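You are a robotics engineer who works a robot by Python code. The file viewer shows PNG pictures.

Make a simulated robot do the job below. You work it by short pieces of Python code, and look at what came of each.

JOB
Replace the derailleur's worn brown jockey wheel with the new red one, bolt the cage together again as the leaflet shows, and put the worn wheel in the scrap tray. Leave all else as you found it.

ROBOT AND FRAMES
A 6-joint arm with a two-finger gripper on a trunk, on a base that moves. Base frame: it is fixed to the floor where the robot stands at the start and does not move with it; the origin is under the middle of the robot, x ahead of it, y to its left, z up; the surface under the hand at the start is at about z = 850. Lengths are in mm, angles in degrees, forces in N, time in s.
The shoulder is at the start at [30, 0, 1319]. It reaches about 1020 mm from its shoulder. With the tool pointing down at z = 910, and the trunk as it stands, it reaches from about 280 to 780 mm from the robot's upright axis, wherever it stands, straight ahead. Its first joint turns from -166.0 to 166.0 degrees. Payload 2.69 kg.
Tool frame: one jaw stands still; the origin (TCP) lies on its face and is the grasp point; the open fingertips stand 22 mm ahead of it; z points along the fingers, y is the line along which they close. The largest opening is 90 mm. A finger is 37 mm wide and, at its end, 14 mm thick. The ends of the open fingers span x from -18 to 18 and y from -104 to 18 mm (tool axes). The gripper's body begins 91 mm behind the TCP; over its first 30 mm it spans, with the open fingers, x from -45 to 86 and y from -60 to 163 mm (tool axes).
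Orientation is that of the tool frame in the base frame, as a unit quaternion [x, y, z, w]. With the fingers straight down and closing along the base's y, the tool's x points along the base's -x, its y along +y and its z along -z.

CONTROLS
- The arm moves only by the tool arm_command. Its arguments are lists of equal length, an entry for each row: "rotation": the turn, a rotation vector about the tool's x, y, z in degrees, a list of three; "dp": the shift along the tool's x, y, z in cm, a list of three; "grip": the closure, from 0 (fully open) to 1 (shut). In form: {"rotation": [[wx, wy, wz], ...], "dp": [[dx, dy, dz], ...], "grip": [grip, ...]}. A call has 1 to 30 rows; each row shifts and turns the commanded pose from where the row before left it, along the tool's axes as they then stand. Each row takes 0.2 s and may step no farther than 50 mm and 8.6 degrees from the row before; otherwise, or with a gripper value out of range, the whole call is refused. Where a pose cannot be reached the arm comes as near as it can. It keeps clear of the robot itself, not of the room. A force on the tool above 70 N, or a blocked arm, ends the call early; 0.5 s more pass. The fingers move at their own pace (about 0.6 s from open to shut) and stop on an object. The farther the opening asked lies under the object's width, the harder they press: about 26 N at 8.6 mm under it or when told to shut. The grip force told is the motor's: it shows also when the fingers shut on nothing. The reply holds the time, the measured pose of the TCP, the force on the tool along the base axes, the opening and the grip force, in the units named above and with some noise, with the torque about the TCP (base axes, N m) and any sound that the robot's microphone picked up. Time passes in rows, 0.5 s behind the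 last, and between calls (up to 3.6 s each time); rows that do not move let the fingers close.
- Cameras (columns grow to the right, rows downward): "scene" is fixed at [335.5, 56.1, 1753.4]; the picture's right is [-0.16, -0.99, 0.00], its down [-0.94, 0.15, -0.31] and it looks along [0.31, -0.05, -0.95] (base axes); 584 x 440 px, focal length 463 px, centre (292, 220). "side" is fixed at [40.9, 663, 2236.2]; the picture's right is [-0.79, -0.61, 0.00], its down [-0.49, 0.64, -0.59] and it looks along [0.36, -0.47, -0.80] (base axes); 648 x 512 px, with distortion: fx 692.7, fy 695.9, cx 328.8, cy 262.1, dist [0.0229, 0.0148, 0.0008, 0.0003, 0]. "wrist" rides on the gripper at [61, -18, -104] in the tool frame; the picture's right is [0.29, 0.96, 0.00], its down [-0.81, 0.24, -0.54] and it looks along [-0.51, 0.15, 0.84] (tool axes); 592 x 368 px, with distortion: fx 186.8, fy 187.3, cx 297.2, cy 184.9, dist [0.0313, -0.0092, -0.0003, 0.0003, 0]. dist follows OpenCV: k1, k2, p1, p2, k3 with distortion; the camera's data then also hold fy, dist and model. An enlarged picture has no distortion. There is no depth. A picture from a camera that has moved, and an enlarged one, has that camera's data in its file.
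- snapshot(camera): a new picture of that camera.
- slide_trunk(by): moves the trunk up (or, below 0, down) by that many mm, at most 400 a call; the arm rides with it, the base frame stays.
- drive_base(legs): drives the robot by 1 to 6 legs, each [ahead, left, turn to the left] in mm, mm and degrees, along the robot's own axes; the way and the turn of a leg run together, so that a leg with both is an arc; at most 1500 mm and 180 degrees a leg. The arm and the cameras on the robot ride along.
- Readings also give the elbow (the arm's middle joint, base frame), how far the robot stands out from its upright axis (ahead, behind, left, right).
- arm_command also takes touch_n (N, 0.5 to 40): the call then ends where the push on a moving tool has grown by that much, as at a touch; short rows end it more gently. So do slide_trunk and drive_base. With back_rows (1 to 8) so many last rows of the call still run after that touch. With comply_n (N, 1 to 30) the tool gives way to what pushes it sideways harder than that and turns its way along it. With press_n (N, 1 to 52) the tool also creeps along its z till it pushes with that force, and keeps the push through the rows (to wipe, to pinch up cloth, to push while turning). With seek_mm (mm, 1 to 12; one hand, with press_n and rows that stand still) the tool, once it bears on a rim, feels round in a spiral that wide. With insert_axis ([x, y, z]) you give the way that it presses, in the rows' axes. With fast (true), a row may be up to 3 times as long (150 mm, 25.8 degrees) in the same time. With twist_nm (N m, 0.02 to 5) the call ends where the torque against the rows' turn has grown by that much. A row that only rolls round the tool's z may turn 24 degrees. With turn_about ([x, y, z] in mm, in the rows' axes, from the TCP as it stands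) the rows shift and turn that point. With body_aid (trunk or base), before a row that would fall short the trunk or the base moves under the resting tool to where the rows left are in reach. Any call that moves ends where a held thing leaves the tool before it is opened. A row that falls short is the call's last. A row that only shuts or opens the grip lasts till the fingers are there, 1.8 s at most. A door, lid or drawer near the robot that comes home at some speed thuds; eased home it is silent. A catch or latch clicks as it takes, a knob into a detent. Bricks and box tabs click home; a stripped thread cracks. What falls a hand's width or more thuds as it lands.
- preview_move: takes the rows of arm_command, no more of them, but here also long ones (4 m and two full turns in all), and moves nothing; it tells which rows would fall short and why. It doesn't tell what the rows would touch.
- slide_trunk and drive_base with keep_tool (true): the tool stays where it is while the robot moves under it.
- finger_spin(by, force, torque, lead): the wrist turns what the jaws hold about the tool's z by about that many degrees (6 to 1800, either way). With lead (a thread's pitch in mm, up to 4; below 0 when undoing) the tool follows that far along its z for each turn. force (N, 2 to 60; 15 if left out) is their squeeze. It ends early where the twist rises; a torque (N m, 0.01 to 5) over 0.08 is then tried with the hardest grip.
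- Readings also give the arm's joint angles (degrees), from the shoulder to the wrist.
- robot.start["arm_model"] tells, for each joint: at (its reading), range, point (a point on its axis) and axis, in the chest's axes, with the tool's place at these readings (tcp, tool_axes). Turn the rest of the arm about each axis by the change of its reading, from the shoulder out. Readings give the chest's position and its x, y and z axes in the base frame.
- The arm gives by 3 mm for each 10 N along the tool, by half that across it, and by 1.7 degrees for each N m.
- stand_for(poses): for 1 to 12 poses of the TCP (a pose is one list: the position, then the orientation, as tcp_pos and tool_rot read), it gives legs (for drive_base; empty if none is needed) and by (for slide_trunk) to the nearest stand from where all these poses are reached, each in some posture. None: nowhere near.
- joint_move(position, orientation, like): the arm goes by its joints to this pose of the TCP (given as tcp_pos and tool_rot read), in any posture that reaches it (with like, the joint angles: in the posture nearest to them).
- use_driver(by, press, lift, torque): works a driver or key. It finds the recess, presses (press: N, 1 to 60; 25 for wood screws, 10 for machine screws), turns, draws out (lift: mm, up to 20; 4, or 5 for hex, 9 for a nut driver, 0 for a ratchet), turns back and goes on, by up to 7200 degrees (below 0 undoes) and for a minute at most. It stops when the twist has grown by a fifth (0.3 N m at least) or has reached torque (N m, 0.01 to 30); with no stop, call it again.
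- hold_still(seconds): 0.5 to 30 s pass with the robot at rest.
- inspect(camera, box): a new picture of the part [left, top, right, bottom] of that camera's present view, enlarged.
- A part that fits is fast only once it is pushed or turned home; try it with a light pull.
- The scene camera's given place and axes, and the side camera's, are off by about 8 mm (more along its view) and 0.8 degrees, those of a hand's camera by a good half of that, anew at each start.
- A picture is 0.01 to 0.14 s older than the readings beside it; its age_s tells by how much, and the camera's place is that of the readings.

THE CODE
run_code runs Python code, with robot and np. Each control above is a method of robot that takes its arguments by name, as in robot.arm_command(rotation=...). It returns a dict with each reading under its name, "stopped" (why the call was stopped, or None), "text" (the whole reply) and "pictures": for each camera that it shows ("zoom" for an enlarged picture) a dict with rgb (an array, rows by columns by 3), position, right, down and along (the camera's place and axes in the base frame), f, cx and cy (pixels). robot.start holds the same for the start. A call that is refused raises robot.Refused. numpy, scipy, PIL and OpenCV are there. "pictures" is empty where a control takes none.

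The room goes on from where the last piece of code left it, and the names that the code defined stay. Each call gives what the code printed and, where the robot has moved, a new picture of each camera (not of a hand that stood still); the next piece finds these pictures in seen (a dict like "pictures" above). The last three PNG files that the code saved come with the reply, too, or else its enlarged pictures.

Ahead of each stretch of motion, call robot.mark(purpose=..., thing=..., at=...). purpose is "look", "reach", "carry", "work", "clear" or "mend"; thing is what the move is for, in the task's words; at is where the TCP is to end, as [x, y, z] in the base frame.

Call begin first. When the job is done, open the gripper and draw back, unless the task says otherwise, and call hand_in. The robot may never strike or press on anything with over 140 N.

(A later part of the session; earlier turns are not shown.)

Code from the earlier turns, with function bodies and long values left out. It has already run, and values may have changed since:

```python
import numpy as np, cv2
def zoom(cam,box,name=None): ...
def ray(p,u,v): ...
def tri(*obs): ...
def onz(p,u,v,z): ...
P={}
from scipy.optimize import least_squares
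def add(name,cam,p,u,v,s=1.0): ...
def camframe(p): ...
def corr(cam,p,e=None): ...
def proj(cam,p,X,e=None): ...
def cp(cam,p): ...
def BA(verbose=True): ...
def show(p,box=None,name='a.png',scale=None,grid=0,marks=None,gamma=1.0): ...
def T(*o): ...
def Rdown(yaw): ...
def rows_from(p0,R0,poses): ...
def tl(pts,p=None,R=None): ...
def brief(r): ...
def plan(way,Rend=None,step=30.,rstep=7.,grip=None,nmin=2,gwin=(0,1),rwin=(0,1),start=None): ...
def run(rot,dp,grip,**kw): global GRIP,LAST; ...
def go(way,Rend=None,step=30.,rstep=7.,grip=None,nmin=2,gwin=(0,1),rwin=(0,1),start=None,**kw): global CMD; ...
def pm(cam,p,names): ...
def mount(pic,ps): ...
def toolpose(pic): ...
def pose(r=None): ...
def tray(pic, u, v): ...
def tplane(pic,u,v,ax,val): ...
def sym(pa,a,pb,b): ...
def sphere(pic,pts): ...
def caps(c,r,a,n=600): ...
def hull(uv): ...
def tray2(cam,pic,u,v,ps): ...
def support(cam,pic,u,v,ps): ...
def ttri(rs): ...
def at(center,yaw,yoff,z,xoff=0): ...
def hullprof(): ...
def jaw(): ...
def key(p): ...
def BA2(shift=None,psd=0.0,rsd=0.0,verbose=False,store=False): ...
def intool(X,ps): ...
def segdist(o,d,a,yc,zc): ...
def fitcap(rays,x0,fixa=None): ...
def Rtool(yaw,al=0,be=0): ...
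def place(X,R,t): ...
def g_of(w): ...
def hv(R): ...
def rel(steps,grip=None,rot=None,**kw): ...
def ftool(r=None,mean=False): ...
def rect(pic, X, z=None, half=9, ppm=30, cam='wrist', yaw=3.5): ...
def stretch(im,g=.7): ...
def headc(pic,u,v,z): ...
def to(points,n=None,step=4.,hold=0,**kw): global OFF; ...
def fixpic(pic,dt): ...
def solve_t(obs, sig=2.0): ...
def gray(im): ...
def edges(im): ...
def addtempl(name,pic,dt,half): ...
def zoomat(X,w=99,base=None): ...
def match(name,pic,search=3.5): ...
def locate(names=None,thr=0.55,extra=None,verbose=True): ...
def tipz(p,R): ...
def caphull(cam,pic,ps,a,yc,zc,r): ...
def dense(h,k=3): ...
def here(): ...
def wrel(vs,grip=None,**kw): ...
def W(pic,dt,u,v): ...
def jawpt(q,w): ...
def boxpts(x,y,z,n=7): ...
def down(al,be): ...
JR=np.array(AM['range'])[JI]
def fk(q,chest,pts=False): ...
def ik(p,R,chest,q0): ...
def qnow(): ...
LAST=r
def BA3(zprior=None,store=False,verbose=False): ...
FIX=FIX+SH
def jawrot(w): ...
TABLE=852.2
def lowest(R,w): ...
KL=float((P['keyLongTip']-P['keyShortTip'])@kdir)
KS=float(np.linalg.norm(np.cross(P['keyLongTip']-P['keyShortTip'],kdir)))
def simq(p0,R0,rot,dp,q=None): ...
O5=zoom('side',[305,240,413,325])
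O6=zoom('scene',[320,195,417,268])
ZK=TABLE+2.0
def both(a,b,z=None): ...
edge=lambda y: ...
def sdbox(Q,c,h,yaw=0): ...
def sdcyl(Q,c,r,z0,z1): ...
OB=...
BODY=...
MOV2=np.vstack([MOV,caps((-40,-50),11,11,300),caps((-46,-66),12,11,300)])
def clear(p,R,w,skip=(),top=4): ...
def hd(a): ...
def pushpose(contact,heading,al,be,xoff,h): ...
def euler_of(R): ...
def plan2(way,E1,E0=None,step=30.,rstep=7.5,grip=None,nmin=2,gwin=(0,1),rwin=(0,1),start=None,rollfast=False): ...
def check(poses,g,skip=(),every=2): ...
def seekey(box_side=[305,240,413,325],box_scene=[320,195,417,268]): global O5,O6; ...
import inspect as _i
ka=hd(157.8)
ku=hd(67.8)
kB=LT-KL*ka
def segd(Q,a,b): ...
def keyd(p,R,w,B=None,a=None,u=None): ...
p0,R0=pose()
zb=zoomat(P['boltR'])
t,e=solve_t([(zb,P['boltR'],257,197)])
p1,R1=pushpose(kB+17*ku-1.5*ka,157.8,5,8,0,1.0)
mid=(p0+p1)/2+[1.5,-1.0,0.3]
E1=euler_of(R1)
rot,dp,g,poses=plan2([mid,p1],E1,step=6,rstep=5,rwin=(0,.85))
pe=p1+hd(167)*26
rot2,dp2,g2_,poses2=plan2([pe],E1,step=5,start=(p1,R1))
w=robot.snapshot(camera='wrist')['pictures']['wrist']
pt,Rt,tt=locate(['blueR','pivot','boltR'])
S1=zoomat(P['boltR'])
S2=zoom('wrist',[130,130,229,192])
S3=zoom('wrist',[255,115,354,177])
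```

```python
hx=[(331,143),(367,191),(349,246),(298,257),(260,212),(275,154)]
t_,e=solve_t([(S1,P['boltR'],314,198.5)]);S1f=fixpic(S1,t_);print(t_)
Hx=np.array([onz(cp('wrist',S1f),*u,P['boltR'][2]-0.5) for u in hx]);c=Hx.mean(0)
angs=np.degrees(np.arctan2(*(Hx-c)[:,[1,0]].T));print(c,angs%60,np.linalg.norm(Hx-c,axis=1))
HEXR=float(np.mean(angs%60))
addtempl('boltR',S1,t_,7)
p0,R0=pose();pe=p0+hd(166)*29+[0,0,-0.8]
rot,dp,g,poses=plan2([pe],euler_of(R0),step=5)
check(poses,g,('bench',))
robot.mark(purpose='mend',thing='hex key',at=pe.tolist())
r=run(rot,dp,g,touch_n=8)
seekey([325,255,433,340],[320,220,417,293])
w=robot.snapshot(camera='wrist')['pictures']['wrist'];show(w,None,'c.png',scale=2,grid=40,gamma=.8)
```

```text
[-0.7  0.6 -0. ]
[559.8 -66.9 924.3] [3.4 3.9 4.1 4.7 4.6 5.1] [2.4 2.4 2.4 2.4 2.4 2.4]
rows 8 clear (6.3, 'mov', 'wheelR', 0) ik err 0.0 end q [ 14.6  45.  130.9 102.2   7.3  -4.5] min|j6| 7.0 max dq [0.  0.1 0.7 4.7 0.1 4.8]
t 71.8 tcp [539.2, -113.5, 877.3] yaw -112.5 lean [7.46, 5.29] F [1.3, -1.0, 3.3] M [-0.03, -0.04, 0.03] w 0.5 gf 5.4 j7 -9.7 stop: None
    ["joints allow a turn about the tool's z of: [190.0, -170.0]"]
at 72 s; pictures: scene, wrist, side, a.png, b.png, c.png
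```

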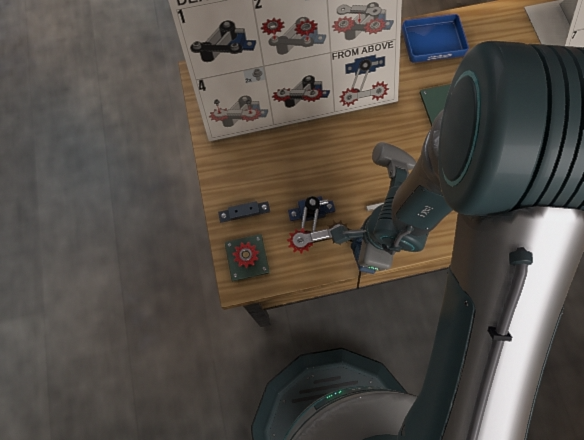

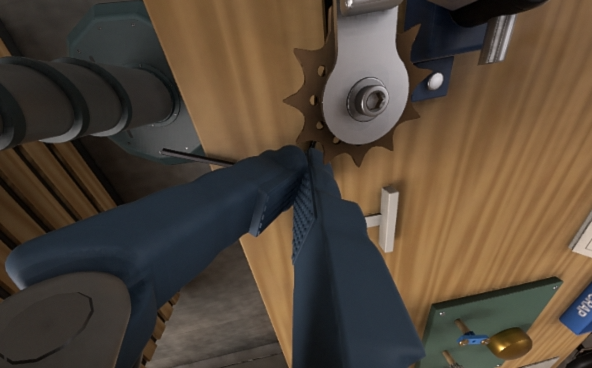

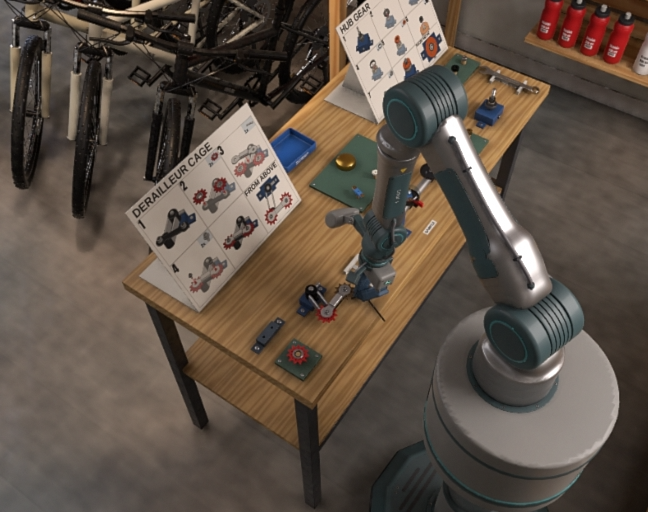

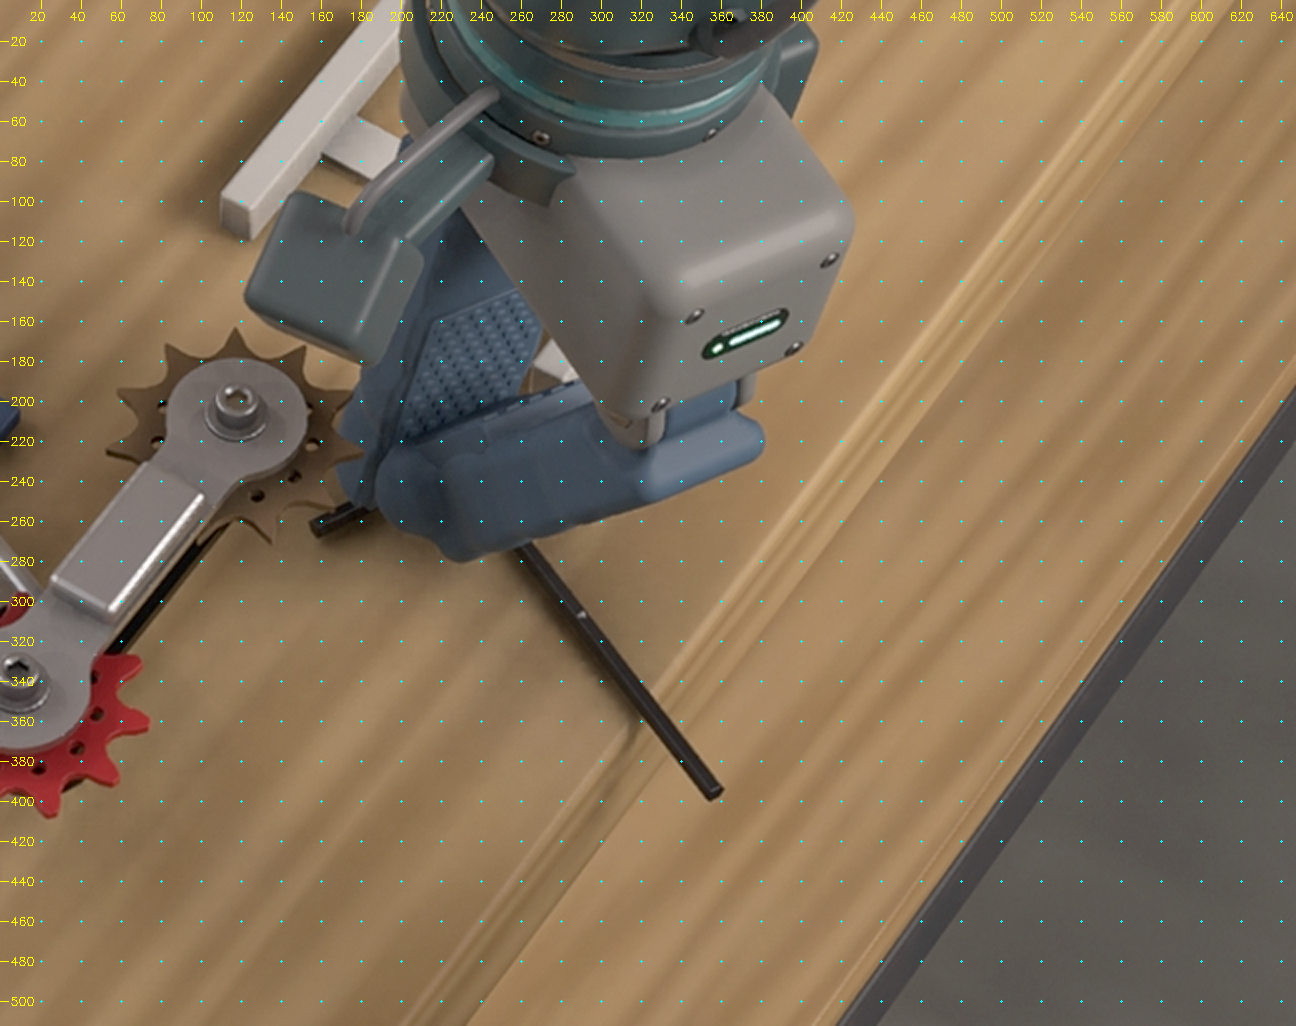

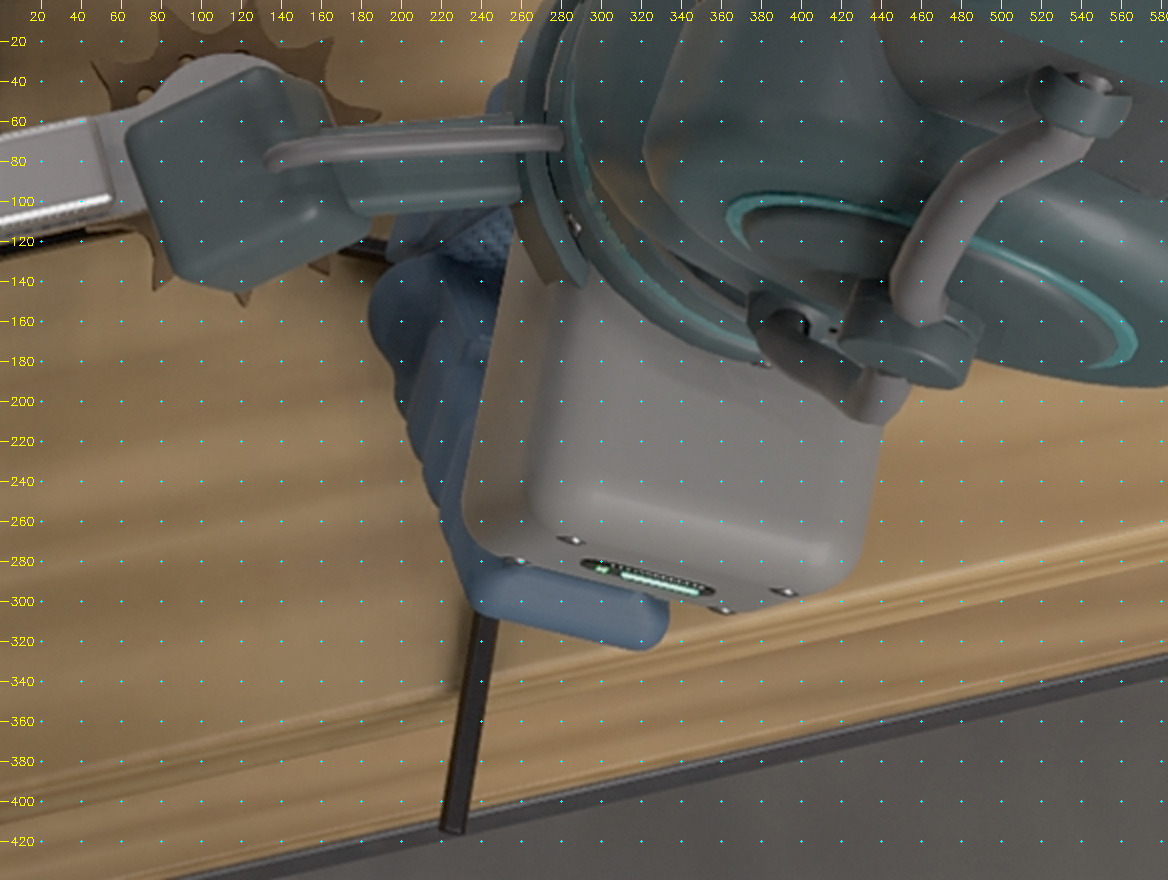

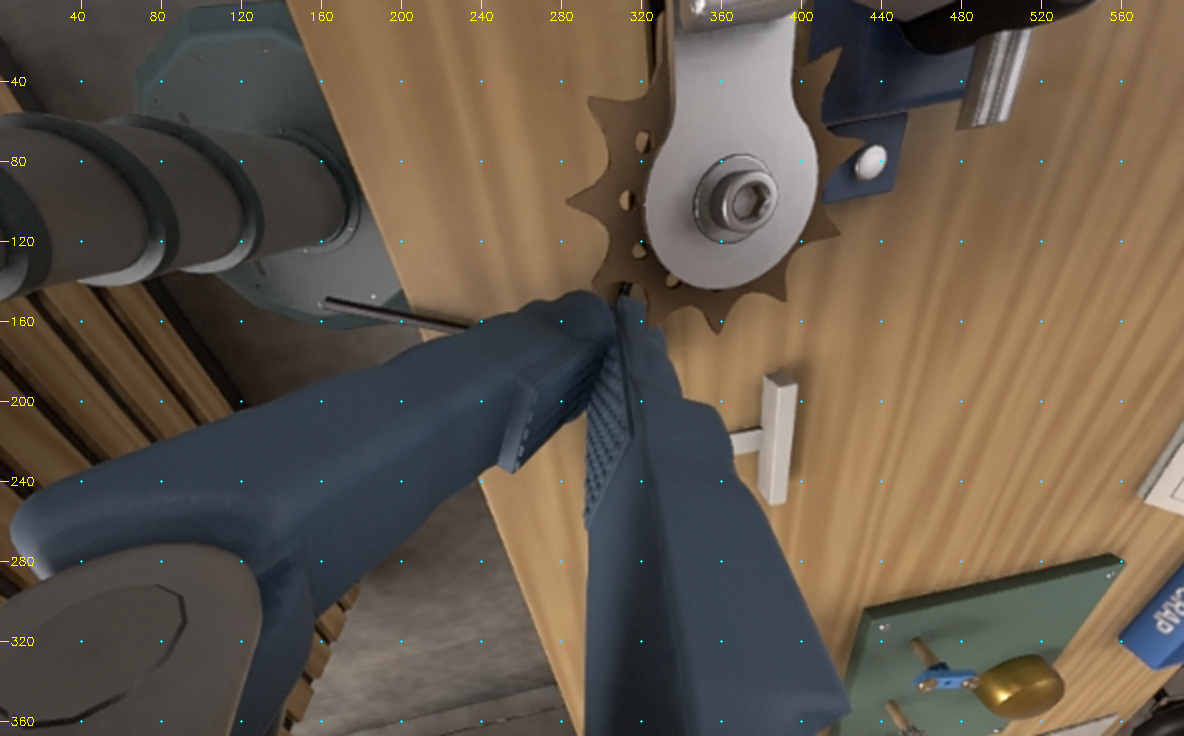

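```python
for cam,pic,uv in [('side',O5,(357.5,397.5)),('scene',O6,(225.5,415.5)),('side',O5,(290.5,307)),('side',O5,(156.5,264))]:
    print(cam,onz(cp(cam,pic),*uv,ZK+0.5))
LT=(onz(cp('side',O5),357.5,397.5,ZK+.5)+onz(cp('scene',O6),225.5,415.5,ZK+.5))/2
LB=onz(cp('side',O5),290.5,307,ZK+.8);ST=onz(cp('side',O5),156.5,264,ZK+.5)
def fitkey(LT,LB,ST):
    def f(v):
        a=hd(v[2]);u=hd(v[2]-90);B=np.array([v[0],v[1],0])
        return np.r_[(B+KL*a-LT)[:2],(B+KS*u-ST)[:2],np.cross(a,LB-B)[2]]
    s=least_squares(f,[540,-125,158]);return s.x,s.fun
v,e=fitkey(LT,LB,ST);print(v,e)
KH=v[2];ka=hd(KH);ku=hd(KH-90);kB=np.array([v[0],v[1],ZK]);kLT=kB+KL*ka
print('LT',kLT,'overhang',(edge(kLT[1])-kLT[0])*np.cos(np.radians(4.2))/np.cos(np.radians(184.2-KH)))
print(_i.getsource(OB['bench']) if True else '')
print(BODY.min(0),BODY.max(0),len(BODY),FIX.min(0),FIX.max(0),jawpt(MOV2,4).min(0),jawpt(MOV2,4).max(0))
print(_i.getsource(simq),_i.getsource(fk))
```

```text
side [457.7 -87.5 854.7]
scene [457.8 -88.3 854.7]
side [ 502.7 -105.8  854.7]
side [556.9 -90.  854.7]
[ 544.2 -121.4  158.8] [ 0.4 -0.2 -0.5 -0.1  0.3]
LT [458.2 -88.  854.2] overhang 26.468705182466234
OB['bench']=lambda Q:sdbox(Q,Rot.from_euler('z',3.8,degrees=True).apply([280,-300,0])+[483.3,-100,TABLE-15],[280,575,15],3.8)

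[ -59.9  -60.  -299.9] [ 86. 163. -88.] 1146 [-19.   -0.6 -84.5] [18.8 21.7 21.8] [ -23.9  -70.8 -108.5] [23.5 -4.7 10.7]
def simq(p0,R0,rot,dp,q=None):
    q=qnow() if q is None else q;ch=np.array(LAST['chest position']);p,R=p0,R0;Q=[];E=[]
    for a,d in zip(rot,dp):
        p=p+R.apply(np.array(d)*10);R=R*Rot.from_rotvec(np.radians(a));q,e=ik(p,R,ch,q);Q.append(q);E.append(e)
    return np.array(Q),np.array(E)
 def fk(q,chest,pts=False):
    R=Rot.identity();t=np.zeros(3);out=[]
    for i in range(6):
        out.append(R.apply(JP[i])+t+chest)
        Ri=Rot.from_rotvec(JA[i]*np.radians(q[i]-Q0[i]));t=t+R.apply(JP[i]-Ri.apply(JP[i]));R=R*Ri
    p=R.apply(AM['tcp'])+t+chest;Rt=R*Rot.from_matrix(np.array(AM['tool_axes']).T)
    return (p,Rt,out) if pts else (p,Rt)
at 72 s; pictures: none, as the robot has not moved
```

```python
def gpose(kLT,KH,d=13.,dz=0.6,gap=1.0):
    R=Rtool(KH-180,90,0)
    return place(kLT-d*hd(KH),R,[0,-0.5-2-gap,dz]),R
sh=hd(163)*14
pg,Rg=gpose(kLT+sh,KH);print(pg,Rg.apply(np.eye(3)).round(2))
for w in (4,14,22): print(w,clear(pg,Rg,w))
p0,R0=pose();pe=p0+hd(163)*14
rotA,dpA,gA,posesA=plan2([pe],euler_of(R0),step=5)
pre=pg-Rg.apply([0,0,45])+[0,0,4]
way=[pe-hd(158)*2.5+[0,0,10],pe+[-8,-18,45],np.array([470,-170,925.]),pre+[0,-10,22],pre]
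rotB,dpB,gB,posesB=plan2(way,[KH-180,90,0],E0=euler_of(R0),start=(pe,R0),step=25,rstep=7.5,grip=g_of(22),gwin=(.4,.9),rwin=[(0.12,.85),(0.15,.9),(.12,.6)])
check(posesA,gA,('bench',));check(posesB,gB,('bench',))
print([clear(p,R,90*(1-g),(),1)[0] for (p,R),g in zip(posesB,gB)])
Q,E=simq(p0,R0,list(rotA)+list(rotB),list(dpA)+list(dpB));print(Q.round(0))
print(JR)
```

```text
[456.7 -89.2 857.7] [[-0.9  0.4  0. ]
 [ 0.   0.   1. ]
 [ 0.4  0.9 -0. ]]
4 [(4.1, 'mov', 'bench'), (5.7, 'fix', 'bench'), (23.5, 'body', 'bench'), (71.0, 'fix', 'wheelR')]
14 [(2.8, 'mov', 'bench'), (5.7, 'fix', 'bench'), (23.5, 'body', 'bench'), (71.0, 'fix', 'wheelR')]
22 [(2.2, 'mov', 'bench'), (5.7, 'fix', 'bench'), (23.5, 'body', 'bench'), (71.0, 'fix', 'wheelR')]
rows 4 clear (11.6, 'fix', 'rail near', 0) ik err 0.0 end q [ 14.6  44.5 133.3 116.6   8.  -19. ] min|j6| 7.0 max dq [0.  0.1 0.7 4.  0.2 4. ]
rows 27 clear (13.0, 'fix', 'wheelR', 2) ik err 1.2 end q [ 55.8  82.4 107.8  55.9  84.3 -98.2] min|j6| 7.0 max dq [ 6.1  3.8  4.6 26.7  7.2 32. ]
[(6.6, 'fix', 'bench'), (11.4, 'fix', 'bench'), (13.0, 'fix', 'wheelR'), (14.1, 'fix', 'wheelR'), (17.0, 'fix', 'wheelR'), (18.3, 'fix', 'wheelR'), (21.6, 'fix', 'wheelR'), (26.0, 'fix', 'wheelR'), (31.8, 'fix', 'wheelR'), (40.0, 'fix', 'wheelR'), (47.7, 'fix', 'rail near'), (51.6, 'fix', 'rail near'), (52.2, 'mov', 'bench'), (50.8, 'mov', 'bench'), (49.5, 'mov', 'bench'), (47.3, 'mov', 'bench'), (43.0, 'mov', 'bench'), (37.6, 'mov', 'bench'), (32.3, 'mov', 'bench'), (27.8, 'mov', 'bench'), (24.8, 'mov', 'bench'), (23.1, 'mov', 'bench'), (22.1, 'mov', 'bench'), (21.6, 'mov', 'bench'), (21.5, 'mov', 'bench'), (21.3, 'mov', 'bench'), (21.2, 'mov', 'bench')]
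[[  15.   45.  131.  106.    7.   -9.]
 [  15.   45.  132.  110.    8.  -13.]
 [  15.   45.  133.  114.    8.  -16.]
 [  15.   44.  133.  117.    8.  -19.]
 [  15.   44.  133.  112.    8.  -14.]
 [  15.   43.  133.  107.    7.   -9.]
 [  15.   42.  134.  102.    7.   -4.]
 [  15.   41.  134.   95.    7.    2.]
 [  16.   40.  134.   83.    7.   11.]
 [  16.   38.  136.  110.    8.  -21.]
 [  17.   37.  139.  136.   11.  -53.]
 [  19.   37.  142.  146.   17.  -70.]
 [  22.   38.  144.  147.   24.  -80.]
 [  26.   39.  146.  145.   31.  -88.]
 [  31.   41.  147.  139.   38.  -94.]
 [  37.   44.  147.  131.   43.  -99.]
 [  44.   46.  146.  122.   48. -103.]
 [  49.   49.  144.  112.   51. -105.]
 [  53.   52.  142.  102.   54. -106.]
 [  56.   54.  138.   93.   57. -105.]
 [  58.   58.  134.   83.   60. -103.]
 [  59.   62.  130.   76.   64. -102.]
 [  59.   65.  125.   69.   68. -100.]
 [  59.   69.  121.   63.   72.  -99.]
 [  58.   73.  116.   59.   76.  -97.]
 [  57.   76.  112.   55.   81.  -96.]
 [  56.   79.  110.   55.   84.  -97.]
 [  56.   80.  109.   55.   85.  -97.]
 [  56.   81.  109.   56.   85.  -98.]
 [  56.   82.  108.   56.   84.  -98.]
 [  56.   82.  108.   56.   84.  -98.]]
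[[-164.  164.]
 [ -84.  118.]
 [   2.  147.]
 [-164.  164.]
 [-115.  115.]
 [-172.  172.]]
at 72 s; pictures: none, as the robot has not moved
```

```python
ch0=np.array(LAST['chest position'])
for dch in ([0,0,0],[0,0,60],[0,0,-60],[-60,0,0]):
    out=[]
    for X in [(560,-67,955),(480,-67,955),(640,-67,955),(555,7,955),(475,7,955),(650,105,890),(570,121,890),(555,113,885),(560,-67,915)]:
        q,e=ik(np.array(X,float),Rtool(0,0,0),ch0+dch,np.array([0,45,115,0,20,0.]));out.append((int(q[2]),int(q[4]),int(e)))
    print(dch,out)
for way,rw in [([pe-hd(158)*2.5+[0,0,10],pe+[0,-22,32],np.array([495,-185,900.]),pre+[8,-22,18],pre],[(0.12,.7),(0.15,.9),(.12,.6)]),
               ([pe-hd(158)*2.5+[0,0,10],pe+[0,-22,32],np.array([495,-185,900.]),pre+[8,-22,18],pre],[(0.1,.55),(0.2,.85),(.12,.6)]),
               ([pe-hd(158)*2.5+[0,0,10],pe+[5,-22,35],np.array([505,-185,915.]),pre+[12,-25,25],pre],[(0.1,.5),(0.25,.85),(.12,.6)])]:
    rotB,dpB,gB,posesB=plan2(way,[KH-180,90,0],E0=euler_of(R0),start=(pe,R0),step=25,rstep=7.5,grip=g_of(20),gwin=(.4,.9),rwin=rw)
    print([clear(p,R,90*(1-g),(),1)[0][0] for (p,R),g in zip(posesB,gB)])
    Q,E=simq(p0,R0,list(rotA)+list(rotB),list(dpA)+list(dpB));print(Q.max(0).round(0),np.abs(np.diff(Q,axis=0)).max(0).round(0),E.max().round(1),Q[:,3].round(0),Q[:,4].round(0))
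```

```text
[0, 0, 0] [(126, 19, 0), (139, 10, 0), (112, 27, 0), (127, 18, 0), (140, 9, 0), (104, 24, 0), (118, 16, 0), (121, 13, 0), (125, 14, 0)]
[0, 0, 60] [(125, 11, 0), (138, 1, 0), (110, 21, 0), (125, 11, 0), (138, 1, 0), (102, 20, 0), (115, 10, 0), (118, 7, 0), (123, 7, 0)]
[0, 0, -60] [(126, 27, 0), (139, 20, 0), (112, 34, 0), (127, 26, 0), (140, 20, 0), (106, 30, 0), (119, 22, 0), (122, 20, 0), (126, 21, 0)]
[-60, 0, 0] [(115, 25, 0), (129, 16, 0), (100, 34, 0), (116, 25, 0), (130, 16, 0), (92, 32, 0), (107, 23, 0), (110, 20, 0), (115, 21, 0)]
[6.0, 10.1, 13.7, 14.1, 16.9, 20.8, 24.4, 25.5, 25.5, 25.5, 25.6, 25.7, 26.1, 26.9, 28.2, 25.7, 21.9, 17.8, 13.6, 10.4, 9.0, 10.1, 12.3, 14.7, 16.4, 17.4, 18.4, 19.6, 20.5, 21.1, 21.4]
[ 56.  82. 141. 139.  85.  12.] [ 5.  3.  4. 30.  5. 37.] 0.0 [106. 110. 114. 117. 113. 108. 104.  99.  93.  79. 109. 130. 138. 139. 136. 130. 122. 113. 103.  94.  85.  77.  69.  62.  57.  57.  56.  56.  55.
  55.  55.  55.  55.  56.  56.] [ 7.  8.  8.  8.  8.  8.  7.  7.  7.  7.  8. 11. 16. 22. 27. 32. 36. 40. 43. 47. 51. 55. 59. 64. 68. 71. 75. 78. 81. 84. 85. 85. 85. 85. 84.]
[5.3, 8.6, 11.9, 13.5, 14.2, 16.1, 18.9, 22.6, 24.5, 25.0, 25.0, 24.9, 24.8, 24.8, 24.9, 25.2, 25.9, 27.1, 27.7, 24.5, 21.2, 17.8, 14.3, 11.0, 9.0, 8.5, 9.4, 11.0, 12.9, 14.5, 15.7, 17.1, 18.3, 19.4, 20.2, 20.8, 21.1, 21.4]
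[ 57.  82. 137. 117.  86.  19.] [ 4.  3.  4. 23.  5. 31.] 0.0 [106. 110. 114. 117. 113. 110. 106. 103.  99.  88.  76.  65.  56.  76.  99. 110. 112. 109. 103.  96.  87.  78.  70.  62.  59.  59.  58.  58.  57.
  57.  56.  56.  55.  55.  55.  55.  55.  55.  55.  56.  56.  56.] [ 7.  8.  8.  8.  8.  8.  7.  7.  7.  8.  8.  9.  9.  9. 11. 14. 19. 23. 28. 32. 36. 40. 45. 50. 55. 59. 62. 66. 69. 72. 75. 78. 81. 84. 86. 86. 85.
 85. 85. 85. 84. 84.]
[5.1, 8.1, 11.3, 13.4, 13.2, 14.3, 15.9, 18.3, 20.7, 22.7, 25.5, 27.9, 28.5, 29.1, 29.9, 30.7, 31.6, 32.6, 33.8, 35.4, 37.2, 38.5, 38.4, 35.2, 31.6, 27.4, 23.1, 19.1, 16.0, 13.9, 12.8, 12.6, 12.8, 13.2, 14.1, 15.7, 17.0, 18.2, 19.1, 19.9, 20.6, 21.0, 21.4]
[ 56.  82. 133. 117.  86.  23.] [ 3.  3.  3. 19.  5. 28.] 0.0 [106. 110. 114. 117. 114. 111. 107. 104.  99.  94.  81.  69.  59.  52.  46.  41.  50.  69.  81.  85.  83.  79.  72.  66.  60.  57.  58.  59.  59.
  59.  58.  58.  57.  57.  56.  56.  56.  55.  55.  55.  55.  55.  55.  55.  56.  56.  56.] [ 7.  8.  8.  8.  8.  8.  7.  7.  7.  7.  8.  8.  9. 10. 11. 12. 11. 12. 15. 18. 23. 27. 32. 37. 42. 47. 50. 53. 57. 60. 63. 67. 70. 73. 76. 79. 82.
 84. 86. 86. 86. 85. 85. 85. 85. 84. 84.]
at 72 s; pictures: none, as the robot has not moved
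```

```python
robot.mark(purpose='mend',thing='hex key',at=pe.tolist())
r=run(rotA,dpA,gA,touch_n=8)
seekey([325,255,433,340],[320,230,417,303])
```

```text
t 73.0 tcp [524.7, -108.7, 877.0] yaw -112.5 lean [7.46, 5.29] F [2.1, -0.3, 4.4] M [-0.01, -0.05, -0.03] w 0.5 gf 5.4 j7 -23.3 stop: None
    ["joints allow a turn about the tool's z of: [200.0, -150.0]"]
at 73 s; pictures: scene, wrist, side, a.png, b.png
```

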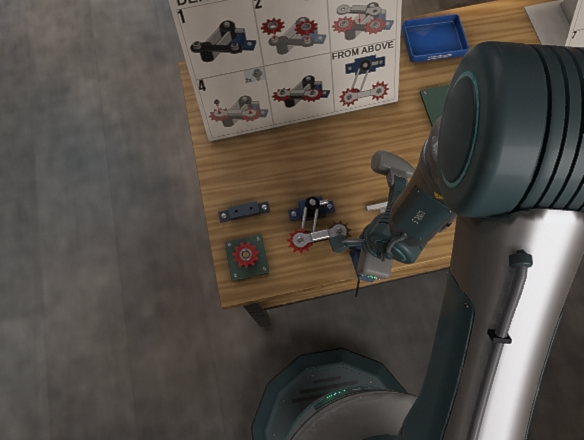

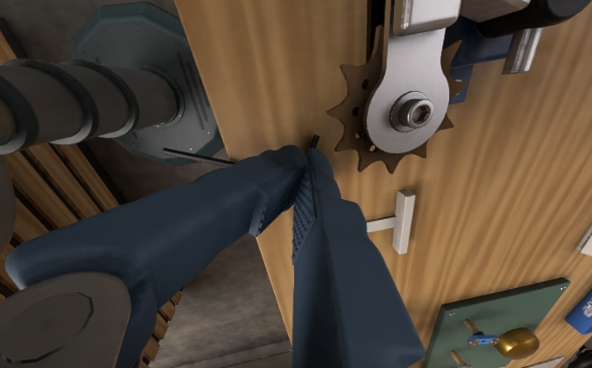

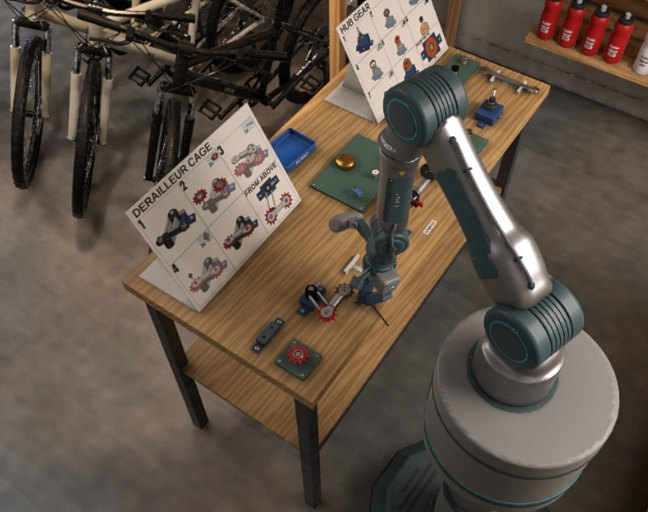

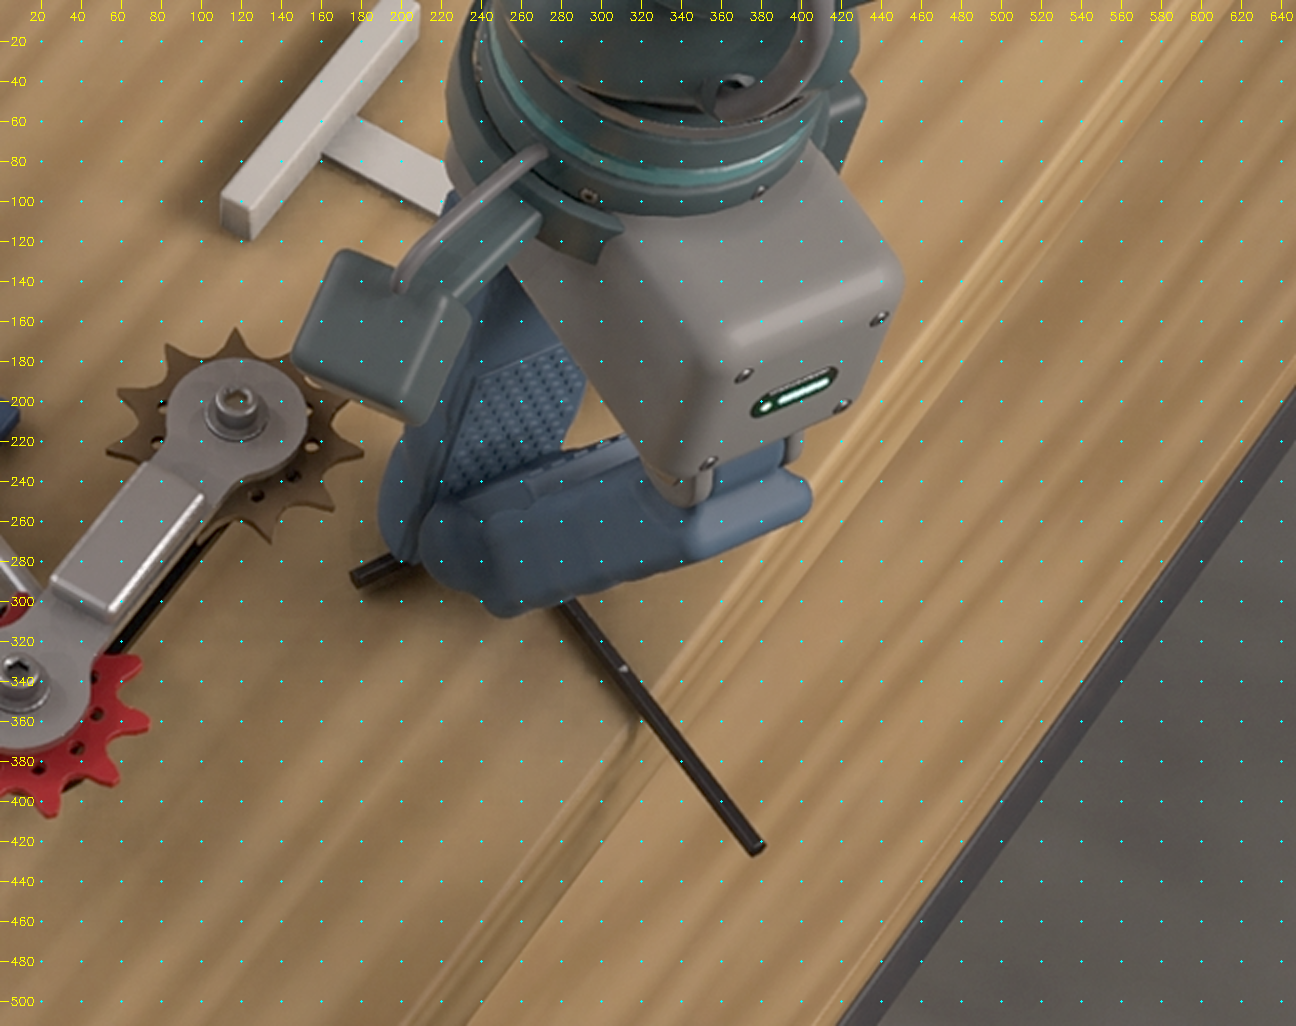

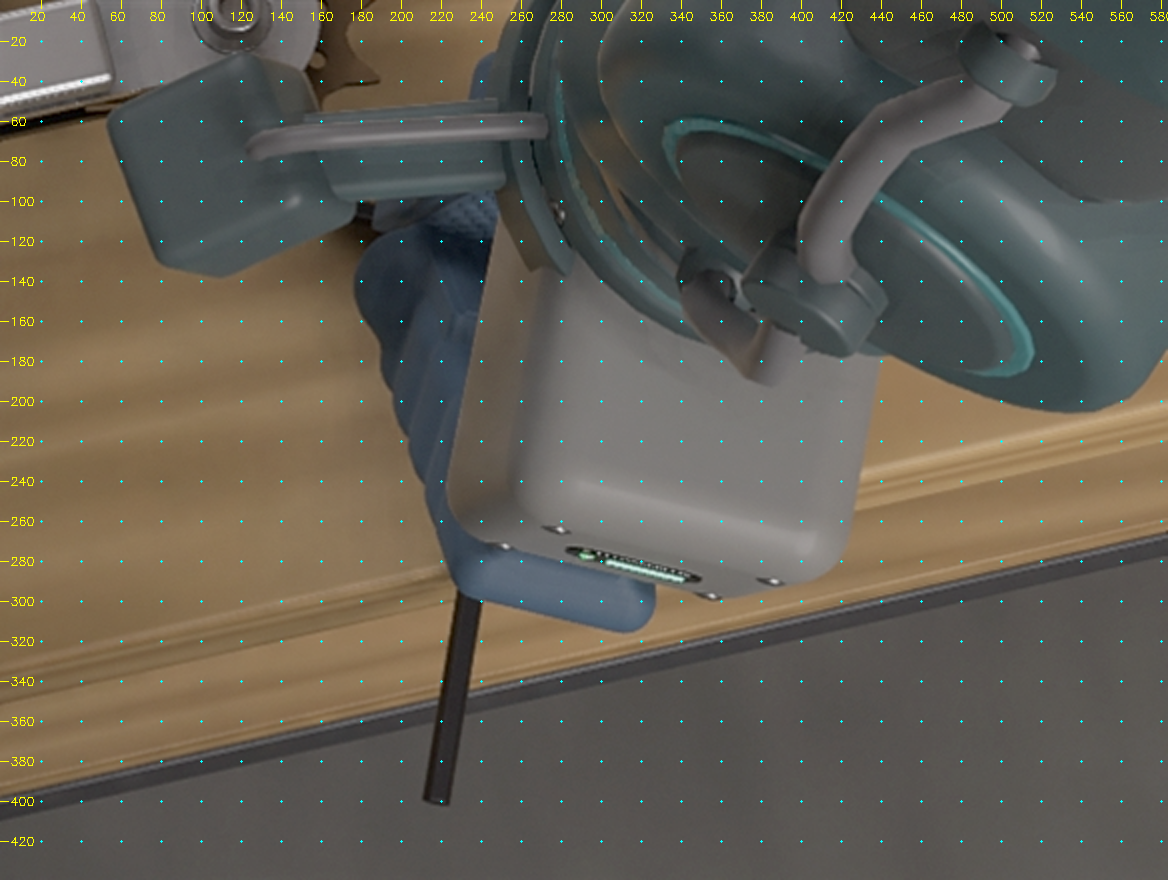

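```python
LT=(onz(cp('side',O5),378.5,424.5,ZK+.5)+onz(cp('scene',O6),217.5,401,ZK+.5))/2
LB=onz(cp('side',O5),311,333.5,ZK+.8);ST=onz(cp('side',O5),176.5,289.5,ZK+.5)
v,e=fitkey(LT,LB,ST);print(LT,v,e)
KH=v[2];ka=hd(KH);ku=hd(KH-90);kB=np.array([v[0],v[1],ZK]);kLT=kB+KL*ka
print('LT',kLT,'overhang',(edge(kLT[1])-kLT[0])*np.cos(np.radians(4.2))/np.cos(np.radians(184.2-KH)))
pg,Rg=gpose(kLT,KH);pre=pg-Rg.apply([0,0,42])+[0,0,5]
p0,R0=pose()
way=[p0-hd(158)*3+[0,0,10],p0+[2,-20,34],np.array([495,-180,903.]),pre+[8,-22,18],pre]
rotB,dpB,gB,posesB=plan2(way,[KH-180,90,0],step=25,rstep=7.9,grip=g_of(20),gwin=(.4,.9),rwin=[(0.12,.7),(0.15,.9),(.12,.6)])
print([clear(p,R,90*(1-g),(),1)[0][0] for (p,R),g in zip(posesB,gB)])
print([round(keyd(p,R,90*(1-g)),1) for (p,R),g in zip(posesB,gB)])
c,e=check(posesB,gB,('bench',))
assert c>5 and e<1
robot.mark(purpose='mend',thing='hex key',at=pre.tolist())
r=run(rotB,dpB,gB)
seekey([335,255,443,340],[320,240,417,313])
w=robot.snapshot(camera='wrist')['pictures']['wrist'];show(w,None,'c.png',scale=2,grid=40,gamma=.8)
```

```text
[444.1 -82.6 854.7] [ 530.5 -116.4  158.6] [ 0.5 -0.1 -0.6 -0.1  0.3]
LT [444.6 -82.7 854.2] overhang 41.07976218514663
[6.3, 10.4, 13.3, 13.6, 16.3, 19.9, 22.2, 25.6, 27.5, 27.5, 27.7, 27.9, 28.5, 29.7, 30.5, 26.6, 22.4, 17.9, 13.7, 10.7, 10.2, 11.5, 13.5, 15.3, 16.4, 17.3, 18.6, 19.5, 20.1, 20.4]
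[np.float64(2.9), np.float64(7.0), np.float64(11.4), np.float64(17.0), np.float64(23.3), np.float64(29.4), np.float64(34.0), np.float64(35.7), np.float64(36.2), np.float64(37.1), np.float64(39.7), np.float64(43.9), np.float64(49.1), np.float64(54.1), np.float64(58.0), np.float64(60.0), np.float64(60.5), np.float64(60.1), np.float64(59.1), np.float64(57.7), np.float64(54.5), np.float64(51.0), np.float64(47.5), np.float64(44.1), np.float64(40.5), np.float64(36.7), np.float64(32.4), np.float64(28.2), np.float64(24.3), np.float64(20.9)]
rows 30 clear (13.3, 'fix', 'wheelR', 2) ik err 0.0 end q [ 55.4  82.3 108.4  56.5  84.1 -98.7] min|j6| 7.0 max dq [ 5.   3.   4.3 30.3  5.7 36.8]
t 79.4 tcp [439.9, -127.4, 859.5] yaw -145.6 lean [20.71, 53.42] F [0.9, -1.0, -0.3] M [0.0, -0.01, 0.01] w 19.9 gf 0.0 j7 -99.3 stop: None
    ["joints allow a turn about the tool's z of: [270.0, -70.0]"]
at 79 s; pictures: scene, wrist, side, a.png, b.png, c.png
```

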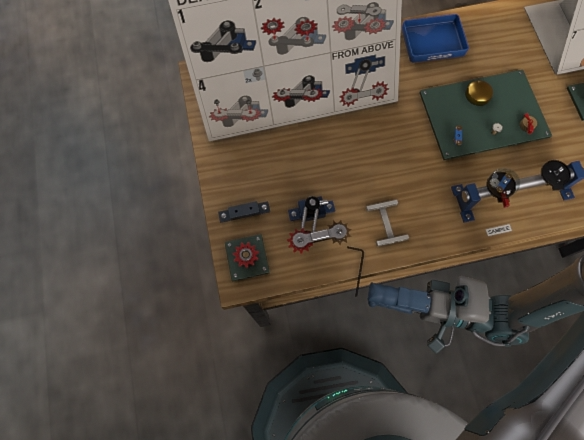

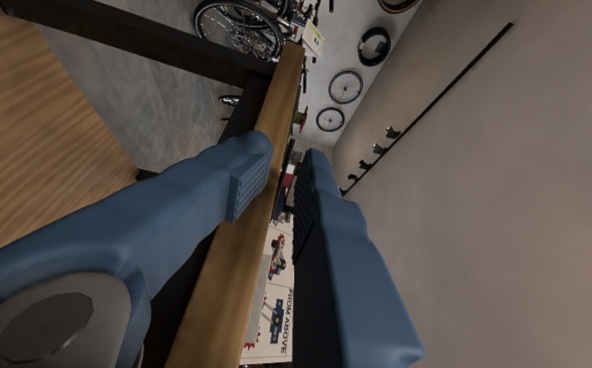

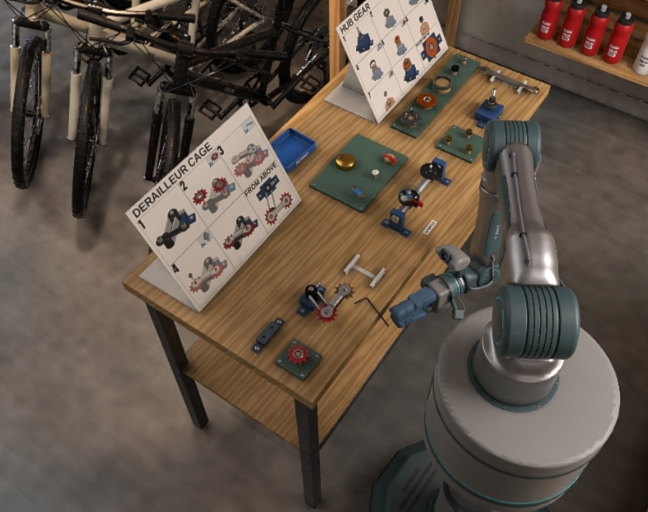

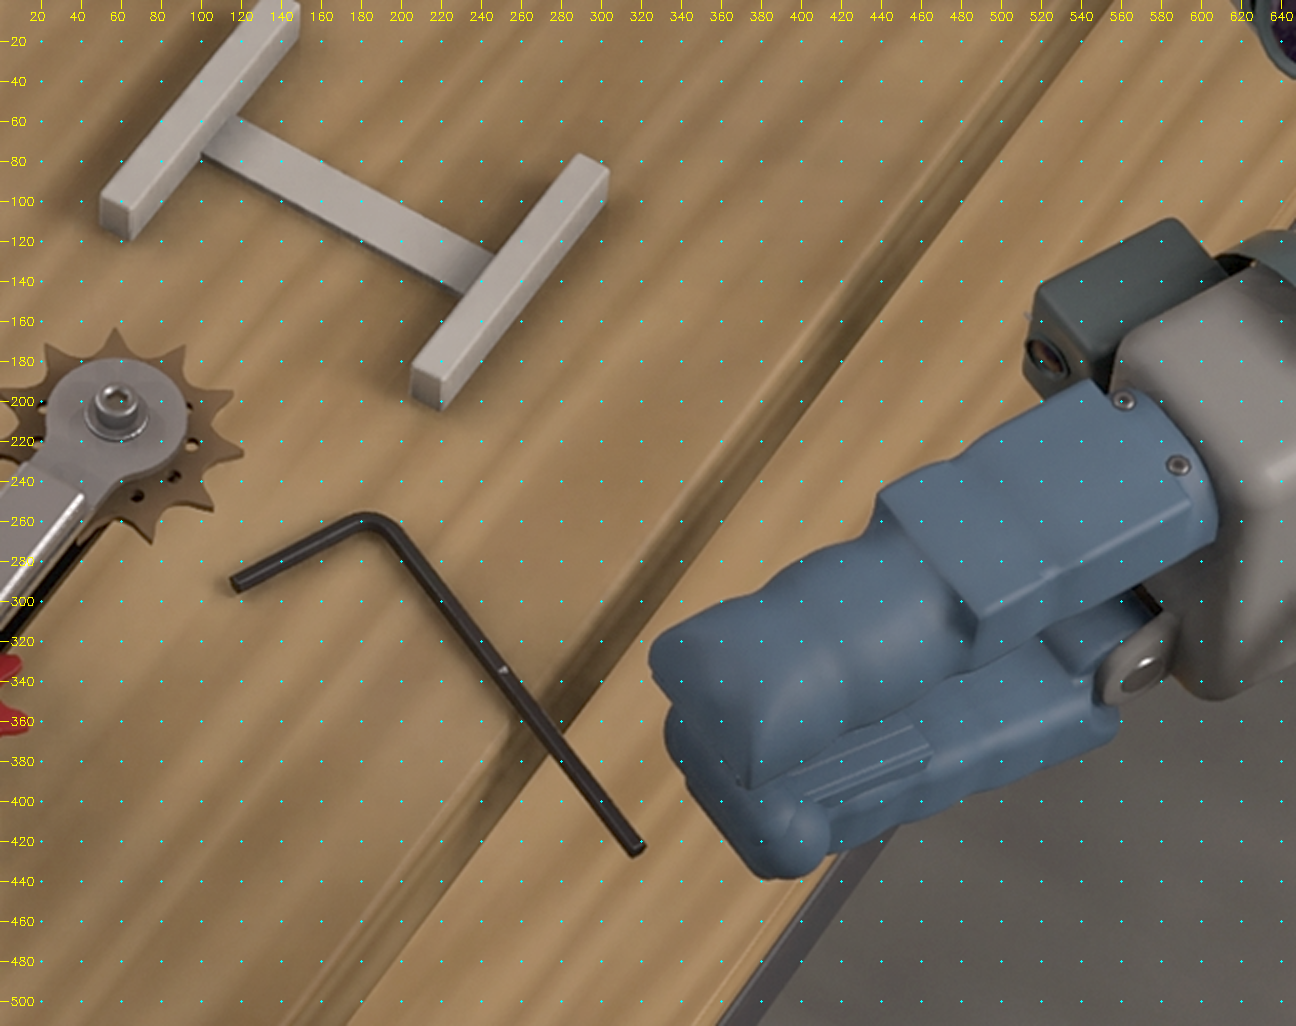

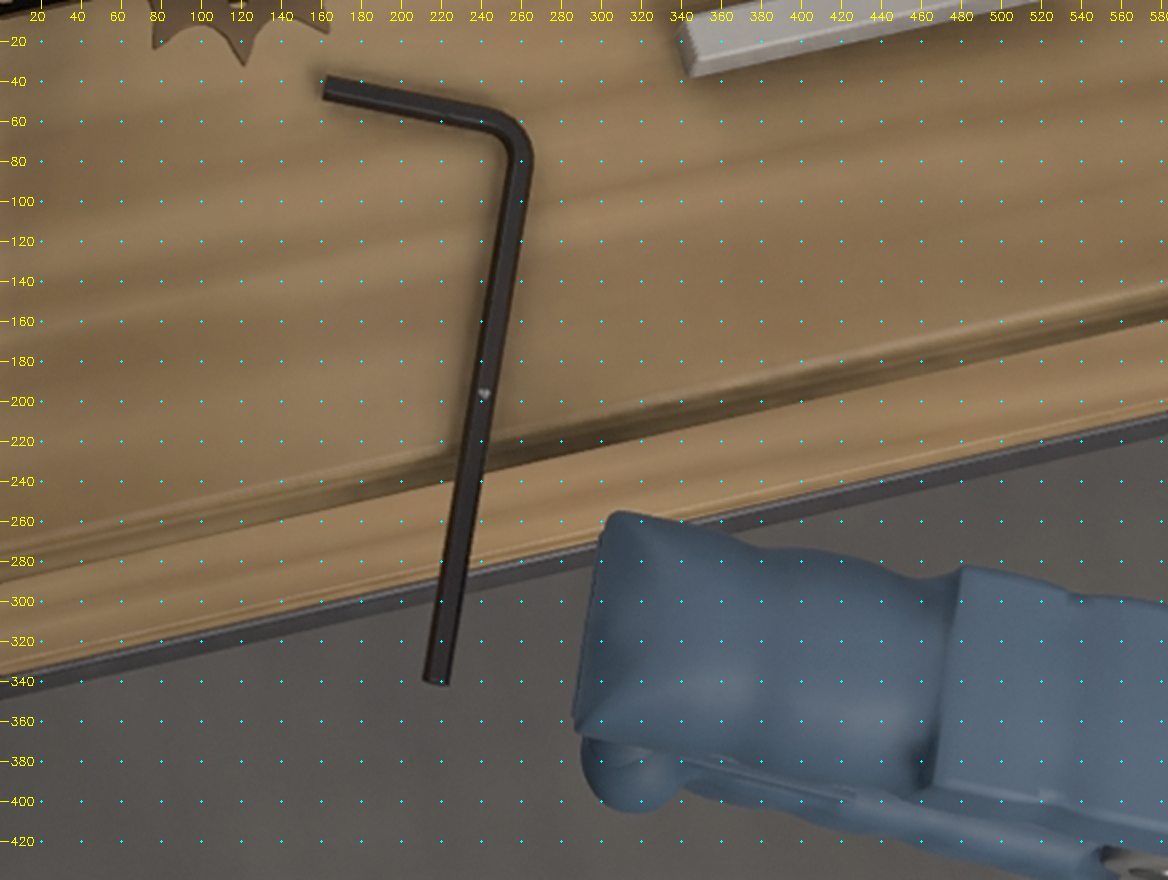

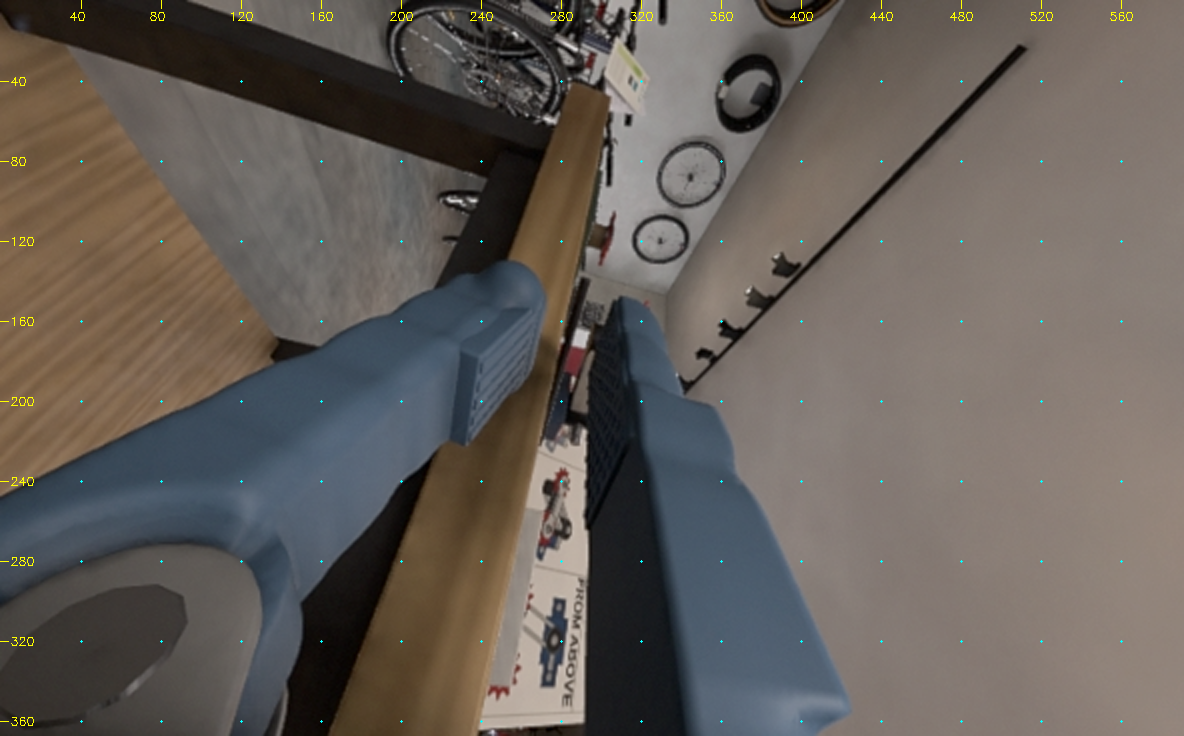

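```python
p0,R0=pose();print(p0,R0.apply(np.eye(3)).round(4))
print('key in tool',intool(kLT,(p0,R0)),intool(kB,(p0,R0)))
T1=zoom('wrist',[245,120,344,182])
KP=np.array([kLT-ka*s for s in np.arange(0,92,4.)])
show(T1,None,'a.png',scale=2,grid=20,gamma=.6,marks=[(proj('wrist',T1,KP),(0,255,0))])
tipE=np.array([[x,-0.5,21.5] for x in np.linspace(-15.5,15.5,9)])
show(O6,[190,220,400,420],'b.png',scale=4,grid=20,gamma=.7,marks=[(proj('scene',O6,p0+R0.apply(tipE)),(255,0,0)),(proj('scene',O6,KP),(0,255,0))])
show(O5,[260,290,460,460],'c.png',scale=4,grid=20,gamma=.7,marks=[(proj('side',O5,p0+R0.apply(tipE)),(255,0,0)),(proj('side',O5,KP),(0,255,0))])
```

```text
[ 439.5 -127.4  860. ] [[-0.9  0.4  0. ]
 [ 0.  -0.   1. ]
 [ 0.4  0.9  0. ]]
key in tool [11.4 -5.9 43.5] [-80.9  -5.5  43.1]
at 79 s; pictures: a.png, b.png, c.png
```

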